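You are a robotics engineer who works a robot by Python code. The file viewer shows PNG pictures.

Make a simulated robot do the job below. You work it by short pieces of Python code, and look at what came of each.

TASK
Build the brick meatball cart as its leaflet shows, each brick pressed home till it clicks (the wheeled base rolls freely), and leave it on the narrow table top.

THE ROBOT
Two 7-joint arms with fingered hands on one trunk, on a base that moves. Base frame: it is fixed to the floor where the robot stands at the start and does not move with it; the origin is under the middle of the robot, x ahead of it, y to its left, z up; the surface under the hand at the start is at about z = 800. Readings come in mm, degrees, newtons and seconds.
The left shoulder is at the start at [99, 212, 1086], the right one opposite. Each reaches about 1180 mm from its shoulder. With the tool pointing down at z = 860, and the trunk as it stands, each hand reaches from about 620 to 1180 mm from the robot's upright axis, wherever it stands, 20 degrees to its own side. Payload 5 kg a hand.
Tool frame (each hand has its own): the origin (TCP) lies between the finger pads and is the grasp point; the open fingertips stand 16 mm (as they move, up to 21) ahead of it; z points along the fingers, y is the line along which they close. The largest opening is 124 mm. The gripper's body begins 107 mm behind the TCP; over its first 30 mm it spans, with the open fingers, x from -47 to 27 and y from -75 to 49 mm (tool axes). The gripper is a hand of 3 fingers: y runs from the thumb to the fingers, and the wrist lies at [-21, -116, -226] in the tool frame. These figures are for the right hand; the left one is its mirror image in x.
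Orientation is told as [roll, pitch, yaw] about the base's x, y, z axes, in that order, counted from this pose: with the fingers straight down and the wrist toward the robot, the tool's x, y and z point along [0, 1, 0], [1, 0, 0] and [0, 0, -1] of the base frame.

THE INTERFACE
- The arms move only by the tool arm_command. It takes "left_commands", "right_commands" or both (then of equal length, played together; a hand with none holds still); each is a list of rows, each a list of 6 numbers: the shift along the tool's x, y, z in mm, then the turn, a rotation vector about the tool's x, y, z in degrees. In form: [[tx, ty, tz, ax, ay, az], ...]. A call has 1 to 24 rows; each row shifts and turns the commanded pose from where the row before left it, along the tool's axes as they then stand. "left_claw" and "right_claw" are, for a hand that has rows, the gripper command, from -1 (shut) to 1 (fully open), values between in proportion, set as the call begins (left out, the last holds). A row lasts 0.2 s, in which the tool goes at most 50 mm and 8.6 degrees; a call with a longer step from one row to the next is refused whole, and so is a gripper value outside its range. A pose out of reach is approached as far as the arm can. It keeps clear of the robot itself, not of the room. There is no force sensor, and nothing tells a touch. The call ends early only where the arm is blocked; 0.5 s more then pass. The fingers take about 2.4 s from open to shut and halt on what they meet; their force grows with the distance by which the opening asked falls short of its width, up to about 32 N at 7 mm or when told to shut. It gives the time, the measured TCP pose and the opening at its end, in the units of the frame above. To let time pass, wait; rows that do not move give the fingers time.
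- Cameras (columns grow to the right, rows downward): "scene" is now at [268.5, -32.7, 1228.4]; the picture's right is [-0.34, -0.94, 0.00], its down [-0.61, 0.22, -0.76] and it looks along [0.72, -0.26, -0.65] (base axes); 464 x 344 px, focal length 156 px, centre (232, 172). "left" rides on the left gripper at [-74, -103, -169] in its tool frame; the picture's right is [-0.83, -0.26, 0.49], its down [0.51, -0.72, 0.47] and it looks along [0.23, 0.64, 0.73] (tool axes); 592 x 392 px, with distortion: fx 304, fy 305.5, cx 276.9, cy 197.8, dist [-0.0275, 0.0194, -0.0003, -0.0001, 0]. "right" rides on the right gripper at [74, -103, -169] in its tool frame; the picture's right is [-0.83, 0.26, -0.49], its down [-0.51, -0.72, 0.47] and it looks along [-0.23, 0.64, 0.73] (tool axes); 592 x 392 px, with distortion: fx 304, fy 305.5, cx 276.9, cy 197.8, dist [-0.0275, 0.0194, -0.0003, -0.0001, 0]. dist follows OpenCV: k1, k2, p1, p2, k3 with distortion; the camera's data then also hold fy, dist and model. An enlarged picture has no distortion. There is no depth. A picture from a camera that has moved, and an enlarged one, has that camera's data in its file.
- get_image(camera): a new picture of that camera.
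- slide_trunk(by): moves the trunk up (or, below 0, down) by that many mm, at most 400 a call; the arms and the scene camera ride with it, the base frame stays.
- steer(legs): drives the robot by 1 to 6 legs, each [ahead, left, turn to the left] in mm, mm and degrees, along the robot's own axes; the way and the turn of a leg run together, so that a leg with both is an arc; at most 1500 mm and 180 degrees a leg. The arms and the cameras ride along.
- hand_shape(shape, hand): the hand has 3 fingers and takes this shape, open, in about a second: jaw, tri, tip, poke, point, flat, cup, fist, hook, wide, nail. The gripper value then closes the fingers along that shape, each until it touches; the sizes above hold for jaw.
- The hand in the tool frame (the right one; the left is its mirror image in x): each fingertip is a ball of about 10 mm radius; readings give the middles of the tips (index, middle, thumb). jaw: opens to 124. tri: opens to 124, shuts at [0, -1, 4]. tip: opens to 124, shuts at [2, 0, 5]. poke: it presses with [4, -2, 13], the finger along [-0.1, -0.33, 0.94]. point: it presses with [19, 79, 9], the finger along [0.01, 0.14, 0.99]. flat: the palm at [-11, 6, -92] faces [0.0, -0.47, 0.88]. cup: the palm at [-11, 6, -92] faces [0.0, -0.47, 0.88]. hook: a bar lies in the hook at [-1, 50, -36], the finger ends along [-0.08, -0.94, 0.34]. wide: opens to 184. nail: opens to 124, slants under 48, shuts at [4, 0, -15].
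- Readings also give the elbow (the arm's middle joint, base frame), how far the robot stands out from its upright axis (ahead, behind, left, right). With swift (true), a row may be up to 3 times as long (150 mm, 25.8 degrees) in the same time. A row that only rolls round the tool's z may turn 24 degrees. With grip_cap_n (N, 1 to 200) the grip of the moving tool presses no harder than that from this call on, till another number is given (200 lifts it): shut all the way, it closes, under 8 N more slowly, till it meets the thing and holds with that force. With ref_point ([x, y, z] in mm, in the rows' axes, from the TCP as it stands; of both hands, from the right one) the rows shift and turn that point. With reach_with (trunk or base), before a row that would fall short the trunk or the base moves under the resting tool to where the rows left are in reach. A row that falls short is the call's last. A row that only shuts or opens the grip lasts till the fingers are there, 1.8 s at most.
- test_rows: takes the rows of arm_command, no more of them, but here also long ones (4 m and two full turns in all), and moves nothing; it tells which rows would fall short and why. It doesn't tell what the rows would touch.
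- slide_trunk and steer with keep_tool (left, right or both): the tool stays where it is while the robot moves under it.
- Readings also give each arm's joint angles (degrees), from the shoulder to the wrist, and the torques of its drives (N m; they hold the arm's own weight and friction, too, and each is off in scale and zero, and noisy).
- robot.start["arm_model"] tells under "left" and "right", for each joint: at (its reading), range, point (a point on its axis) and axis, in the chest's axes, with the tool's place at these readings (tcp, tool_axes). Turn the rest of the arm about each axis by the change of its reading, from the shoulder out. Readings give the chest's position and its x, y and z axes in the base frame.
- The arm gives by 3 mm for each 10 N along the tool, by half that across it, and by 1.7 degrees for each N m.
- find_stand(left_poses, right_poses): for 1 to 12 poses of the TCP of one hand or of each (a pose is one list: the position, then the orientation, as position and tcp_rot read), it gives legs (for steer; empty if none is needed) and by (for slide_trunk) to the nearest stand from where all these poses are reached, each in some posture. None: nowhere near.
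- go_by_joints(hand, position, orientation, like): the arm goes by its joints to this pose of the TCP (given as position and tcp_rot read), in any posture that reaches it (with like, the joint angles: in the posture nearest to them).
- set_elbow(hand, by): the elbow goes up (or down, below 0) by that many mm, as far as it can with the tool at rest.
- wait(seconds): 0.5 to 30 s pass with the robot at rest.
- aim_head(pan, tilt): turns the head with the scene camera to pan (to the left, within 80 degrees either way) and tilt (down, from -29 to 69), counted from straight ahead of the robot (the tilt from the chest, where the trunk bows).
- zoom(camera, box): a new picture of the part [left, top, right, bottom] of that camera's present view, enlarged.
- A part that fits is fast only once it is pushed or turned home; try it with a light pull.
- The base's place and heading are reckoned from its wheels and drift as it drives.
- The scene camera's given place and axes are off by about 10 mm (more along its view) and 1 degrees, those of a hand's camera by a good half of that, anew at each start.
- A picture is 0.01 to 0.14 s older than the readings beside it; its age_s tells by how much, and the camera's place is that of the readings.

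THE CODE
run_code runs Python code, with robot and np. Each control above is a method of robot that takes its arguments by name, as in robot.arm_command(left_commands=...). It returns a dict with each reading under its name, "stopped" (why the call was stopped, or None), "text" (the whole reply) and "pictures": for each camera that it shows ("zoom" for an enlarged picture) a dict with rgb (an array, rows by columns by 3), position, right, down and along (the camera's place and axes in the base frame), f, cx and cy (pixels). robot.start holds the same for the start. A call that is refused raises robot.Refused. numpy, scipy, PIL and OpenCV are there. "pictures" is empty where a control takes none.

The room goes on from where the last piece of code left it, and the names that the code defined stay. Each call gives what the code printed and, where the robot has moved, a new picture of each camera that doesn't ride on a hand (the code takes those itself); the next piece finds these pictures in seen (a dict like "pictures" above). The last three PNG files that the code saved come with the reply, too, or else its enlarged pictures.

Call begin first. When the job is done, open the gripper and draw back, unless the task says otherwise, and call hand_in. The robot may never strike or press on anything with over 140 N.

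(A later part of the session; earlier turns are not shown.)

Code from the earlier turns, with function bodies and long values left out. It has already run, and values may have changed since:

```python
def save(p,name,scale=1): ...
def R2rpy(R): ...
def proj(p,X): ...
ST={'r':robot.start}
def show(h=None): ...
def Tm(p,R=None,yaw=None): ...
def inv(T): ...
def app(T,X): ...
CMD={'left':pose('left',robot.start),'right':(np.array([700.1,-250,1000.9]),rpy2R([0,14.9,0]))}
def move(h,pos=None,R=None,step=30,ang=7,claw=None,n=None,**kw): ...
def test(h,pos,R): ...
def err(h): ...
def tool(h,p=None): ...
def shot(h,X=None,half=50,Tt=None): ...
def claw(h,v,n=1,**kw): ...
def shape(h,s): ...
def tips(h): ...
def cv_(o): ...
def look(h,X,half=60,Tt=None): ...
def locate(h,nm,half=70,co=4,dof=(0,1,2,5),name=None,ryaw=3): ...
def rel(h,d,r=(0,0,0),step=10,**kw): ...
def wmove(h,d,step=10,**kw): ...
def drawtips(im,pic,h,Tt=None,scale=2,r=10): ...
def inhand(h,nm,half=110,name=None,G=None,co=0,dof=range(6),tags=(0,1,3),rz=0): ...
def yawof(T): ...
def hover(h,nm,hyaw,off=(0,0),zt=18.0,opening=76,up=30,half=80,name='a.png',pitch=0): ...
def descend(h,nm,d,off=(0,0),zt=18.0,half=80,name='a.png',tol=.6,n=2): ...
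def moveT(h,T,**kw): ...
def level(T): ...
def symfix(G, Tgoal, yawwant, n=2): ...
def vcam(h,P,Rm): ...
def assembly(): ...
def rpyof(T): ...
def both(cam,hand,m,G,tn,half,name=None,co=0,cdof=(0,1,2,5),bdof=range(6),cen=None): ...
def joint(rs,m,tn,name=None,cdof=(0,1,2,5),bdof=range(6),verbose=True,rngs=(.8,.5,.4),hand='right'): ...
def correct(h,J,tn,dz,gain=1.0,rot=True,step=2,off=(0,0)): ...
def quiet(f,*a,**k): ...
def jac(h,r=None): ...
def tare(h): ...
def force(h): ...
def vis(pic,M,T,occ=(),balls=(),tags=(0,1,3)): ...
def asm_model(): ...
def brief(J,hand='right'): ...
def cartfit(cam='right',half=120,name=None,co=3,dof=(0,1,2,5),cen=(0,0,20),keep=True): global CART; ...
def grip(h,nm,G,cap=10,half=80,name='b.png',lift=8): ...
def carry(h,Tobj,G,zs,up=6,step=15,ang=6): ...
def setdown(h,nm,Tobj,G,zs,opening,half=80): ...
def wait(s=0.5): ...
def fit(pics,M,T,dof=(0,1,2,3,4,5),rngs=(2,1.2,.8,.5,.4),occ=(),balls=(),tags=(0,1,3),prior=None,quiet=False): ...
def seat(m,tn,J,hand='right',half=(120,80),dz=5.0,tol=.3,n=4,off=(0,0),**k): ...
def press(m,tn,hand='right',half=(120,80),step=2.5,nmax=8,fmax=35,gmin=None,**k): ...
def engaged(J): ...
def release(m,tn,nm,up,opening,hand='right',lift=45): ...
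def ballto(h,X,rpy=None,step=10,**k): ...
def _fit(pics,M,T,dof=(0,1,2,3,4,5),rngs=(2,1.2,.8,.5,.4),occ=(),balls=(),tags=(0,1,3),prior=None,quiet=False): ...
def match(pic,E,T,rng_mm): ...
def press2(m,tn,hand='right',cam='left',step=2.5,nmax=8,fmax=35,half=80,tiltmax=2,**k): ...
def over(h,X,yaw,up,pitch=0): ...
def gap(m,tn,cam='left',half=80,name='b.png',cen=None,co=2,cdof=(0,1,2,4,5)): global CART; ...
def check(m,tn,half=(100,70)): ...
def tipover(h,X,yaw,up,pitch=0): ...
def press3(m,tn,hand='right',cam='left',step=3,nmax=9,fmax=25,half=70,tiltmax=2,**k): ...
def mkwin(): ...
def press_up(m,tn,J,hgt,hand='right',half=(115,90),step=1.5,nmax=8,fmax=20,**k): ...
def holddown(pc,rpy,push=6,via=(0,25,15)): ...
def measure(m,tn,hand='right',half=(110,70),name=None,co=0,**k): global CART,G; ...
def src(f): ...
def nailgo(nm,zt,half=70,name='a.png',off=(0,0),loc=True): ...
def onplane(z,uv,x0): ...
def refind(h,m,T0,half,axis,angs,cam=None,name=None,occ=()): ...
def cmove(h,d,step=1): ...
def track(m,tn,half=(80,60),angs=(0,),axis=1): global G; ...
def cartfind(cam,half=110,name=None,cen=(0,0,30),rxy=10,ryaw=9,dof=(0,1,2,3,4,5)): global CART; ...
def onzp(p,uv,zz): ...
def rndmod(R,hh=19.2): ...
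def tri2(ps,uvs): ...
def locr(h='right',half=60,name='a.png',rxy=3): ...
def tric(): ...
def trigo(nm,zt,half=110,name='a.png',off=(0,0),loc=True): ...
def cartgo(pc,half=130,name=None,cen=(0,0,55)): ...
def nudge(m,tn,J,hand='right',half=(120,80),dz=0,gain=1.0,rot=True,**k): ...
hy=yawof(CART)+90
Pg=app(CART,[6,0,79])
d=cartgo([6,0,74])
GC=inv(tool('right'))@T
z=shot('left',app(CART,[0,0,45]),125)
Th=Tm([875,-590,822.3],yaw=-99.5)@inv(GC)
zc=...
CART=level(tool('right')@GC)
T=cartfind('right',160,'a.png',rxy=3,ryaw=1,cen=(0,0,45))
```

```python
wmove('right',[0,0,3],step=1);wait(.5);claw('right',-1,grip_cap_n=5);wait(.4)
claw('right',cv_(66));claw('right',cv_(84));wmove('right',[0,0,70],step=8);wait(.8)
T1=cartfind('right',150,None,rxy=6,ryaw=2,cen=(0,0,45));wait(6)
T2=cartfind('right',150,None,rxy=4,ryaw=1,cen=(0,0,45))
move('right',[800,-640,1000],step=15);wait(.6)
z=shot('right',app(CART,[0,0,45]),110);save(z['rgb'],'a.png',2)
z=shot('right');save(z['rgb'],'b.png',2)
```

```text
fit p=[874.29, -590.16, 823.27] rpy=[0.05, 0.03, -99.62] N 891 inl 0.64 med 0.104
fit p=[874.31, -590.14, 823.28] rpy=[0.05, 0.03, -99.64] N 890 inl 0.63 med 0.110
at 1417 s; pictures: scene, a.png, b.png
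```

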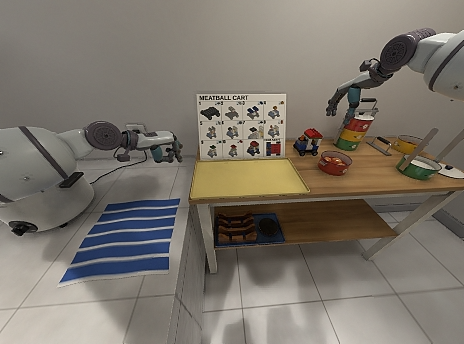

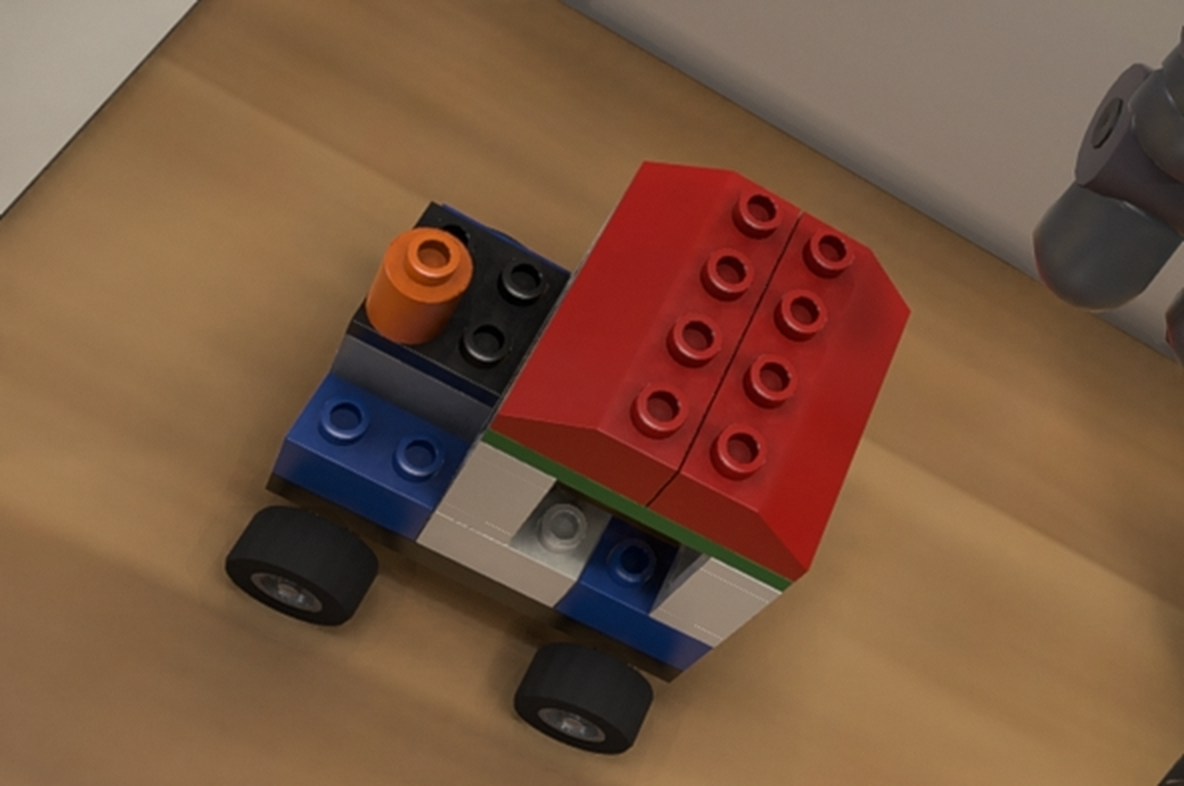

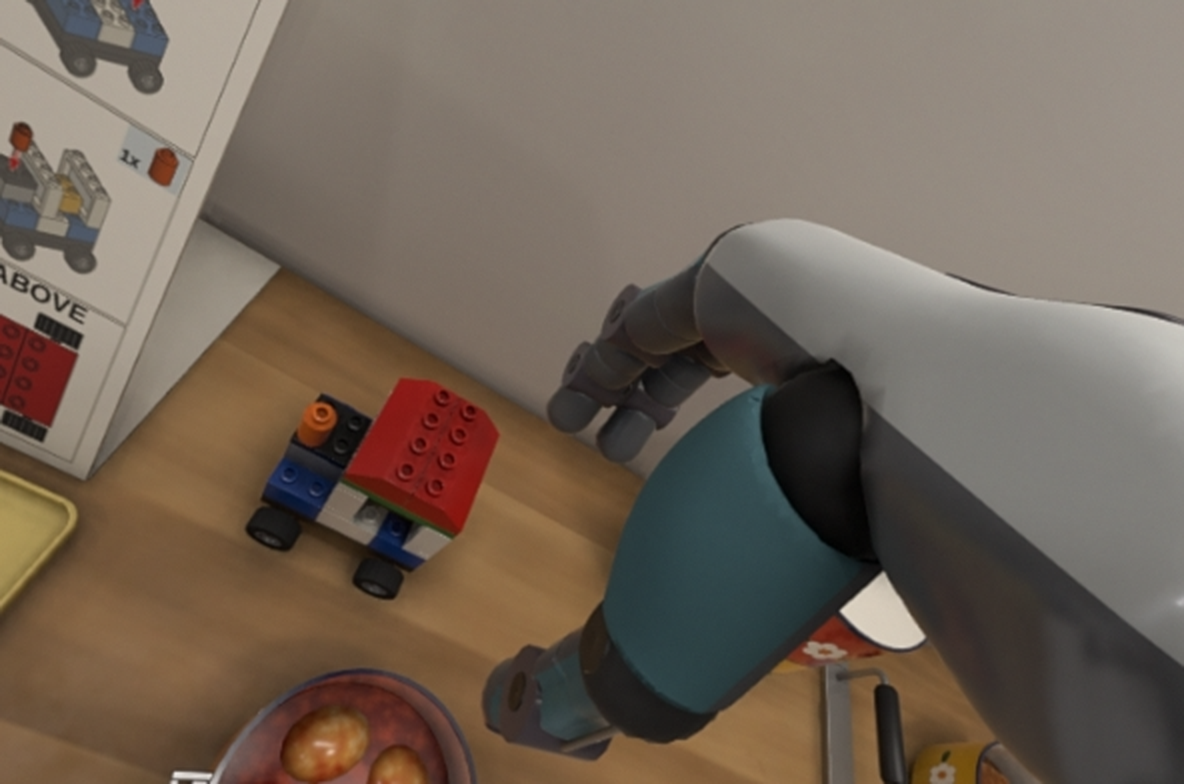

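```python
move('right',[660,-560,1020],step=25,claw=1.0)
move('left',[760,170,960],step=20);shape('left','jaw');wait(1.5)
s=robot.get_image(camera='scene')['pictures']['scene'];s0=robot.start['pictures']['scene']
save(np.vstack([s0['rgb'],s['rgb']]),'a.png',1.6)
u=proj(s,app(CART,[0,0,40])[None])[0];print(u)
zz=robot.zoom(camera='scene',box=[int(u[0]-40),int(u[1]-30),int(u[0]+40),int(u[1]+30)])['pictures']['zoom'];save(zz['rgb'],'b.png',2)
show()
```

```text
[308.06 141.38]
left [760.5, 170.4, 960.2] [0.0, -23.8, -60.0] open 118.7 J [119.4, 64.2, -77.1, 108.2, 112.0, -39.9, -26.0] T [33.52, 0.52, 21.94, 0.95, 0.63, 1.43, 0.34] elb [338.3, 628.3, 1065.5]
right [661.0, -557.3, 1028.4] [-0.2, 0.1, -10.2] open 120.9 J [-5.0, 92.3, 61.3, 109.8, 78.9, -76.9, 32.3] T [17.91, 24.36, 20.15, -1.31, -0.63, 1.08, 0.3] elb [144.1, -688.7, 1111.9]
at 1423 s; pictures: scene, a.png, b.png
```

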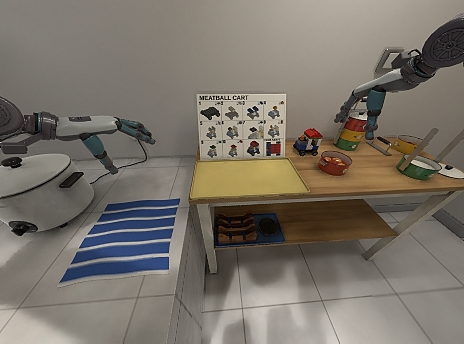

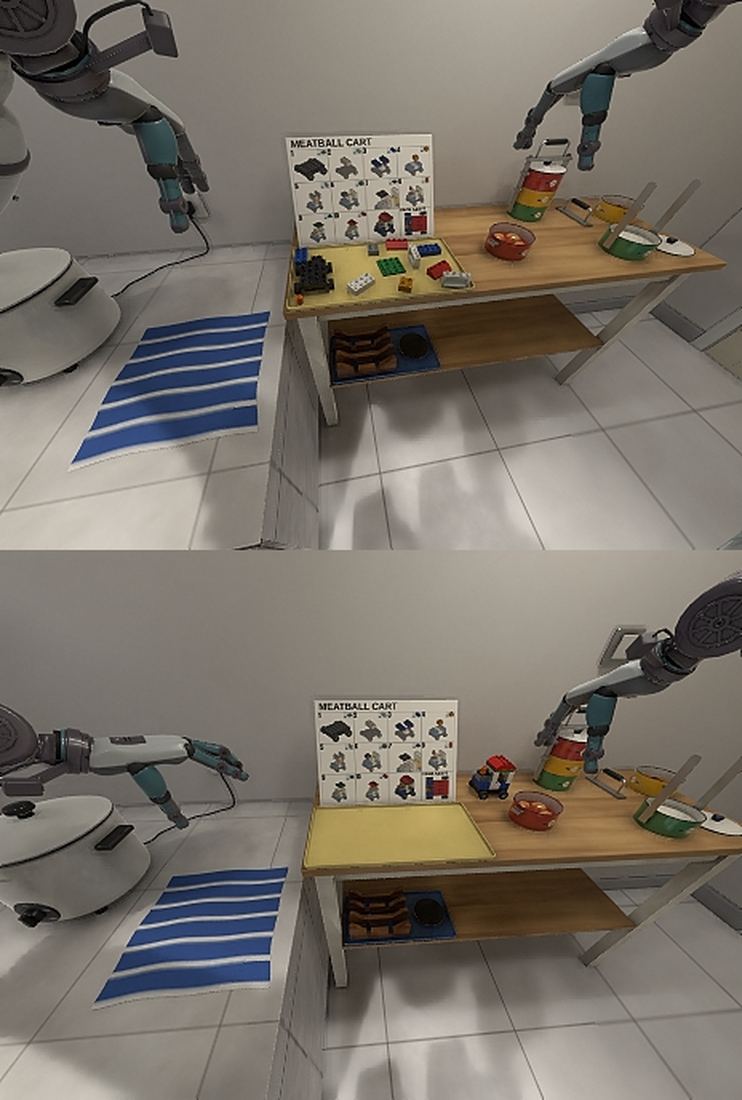

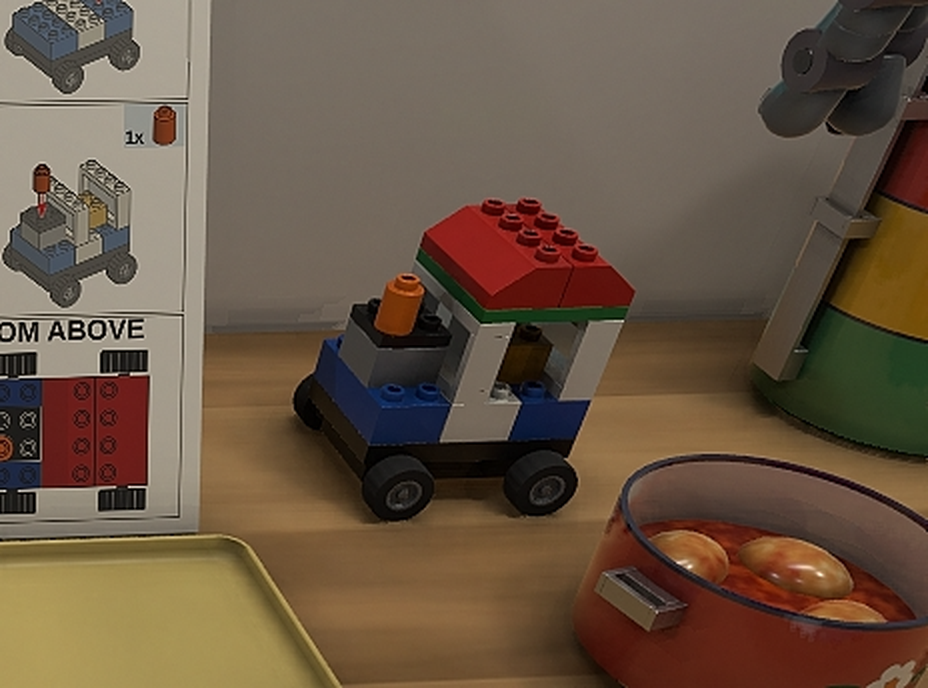

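Request:
hand_in()

```text
Handed in.
```

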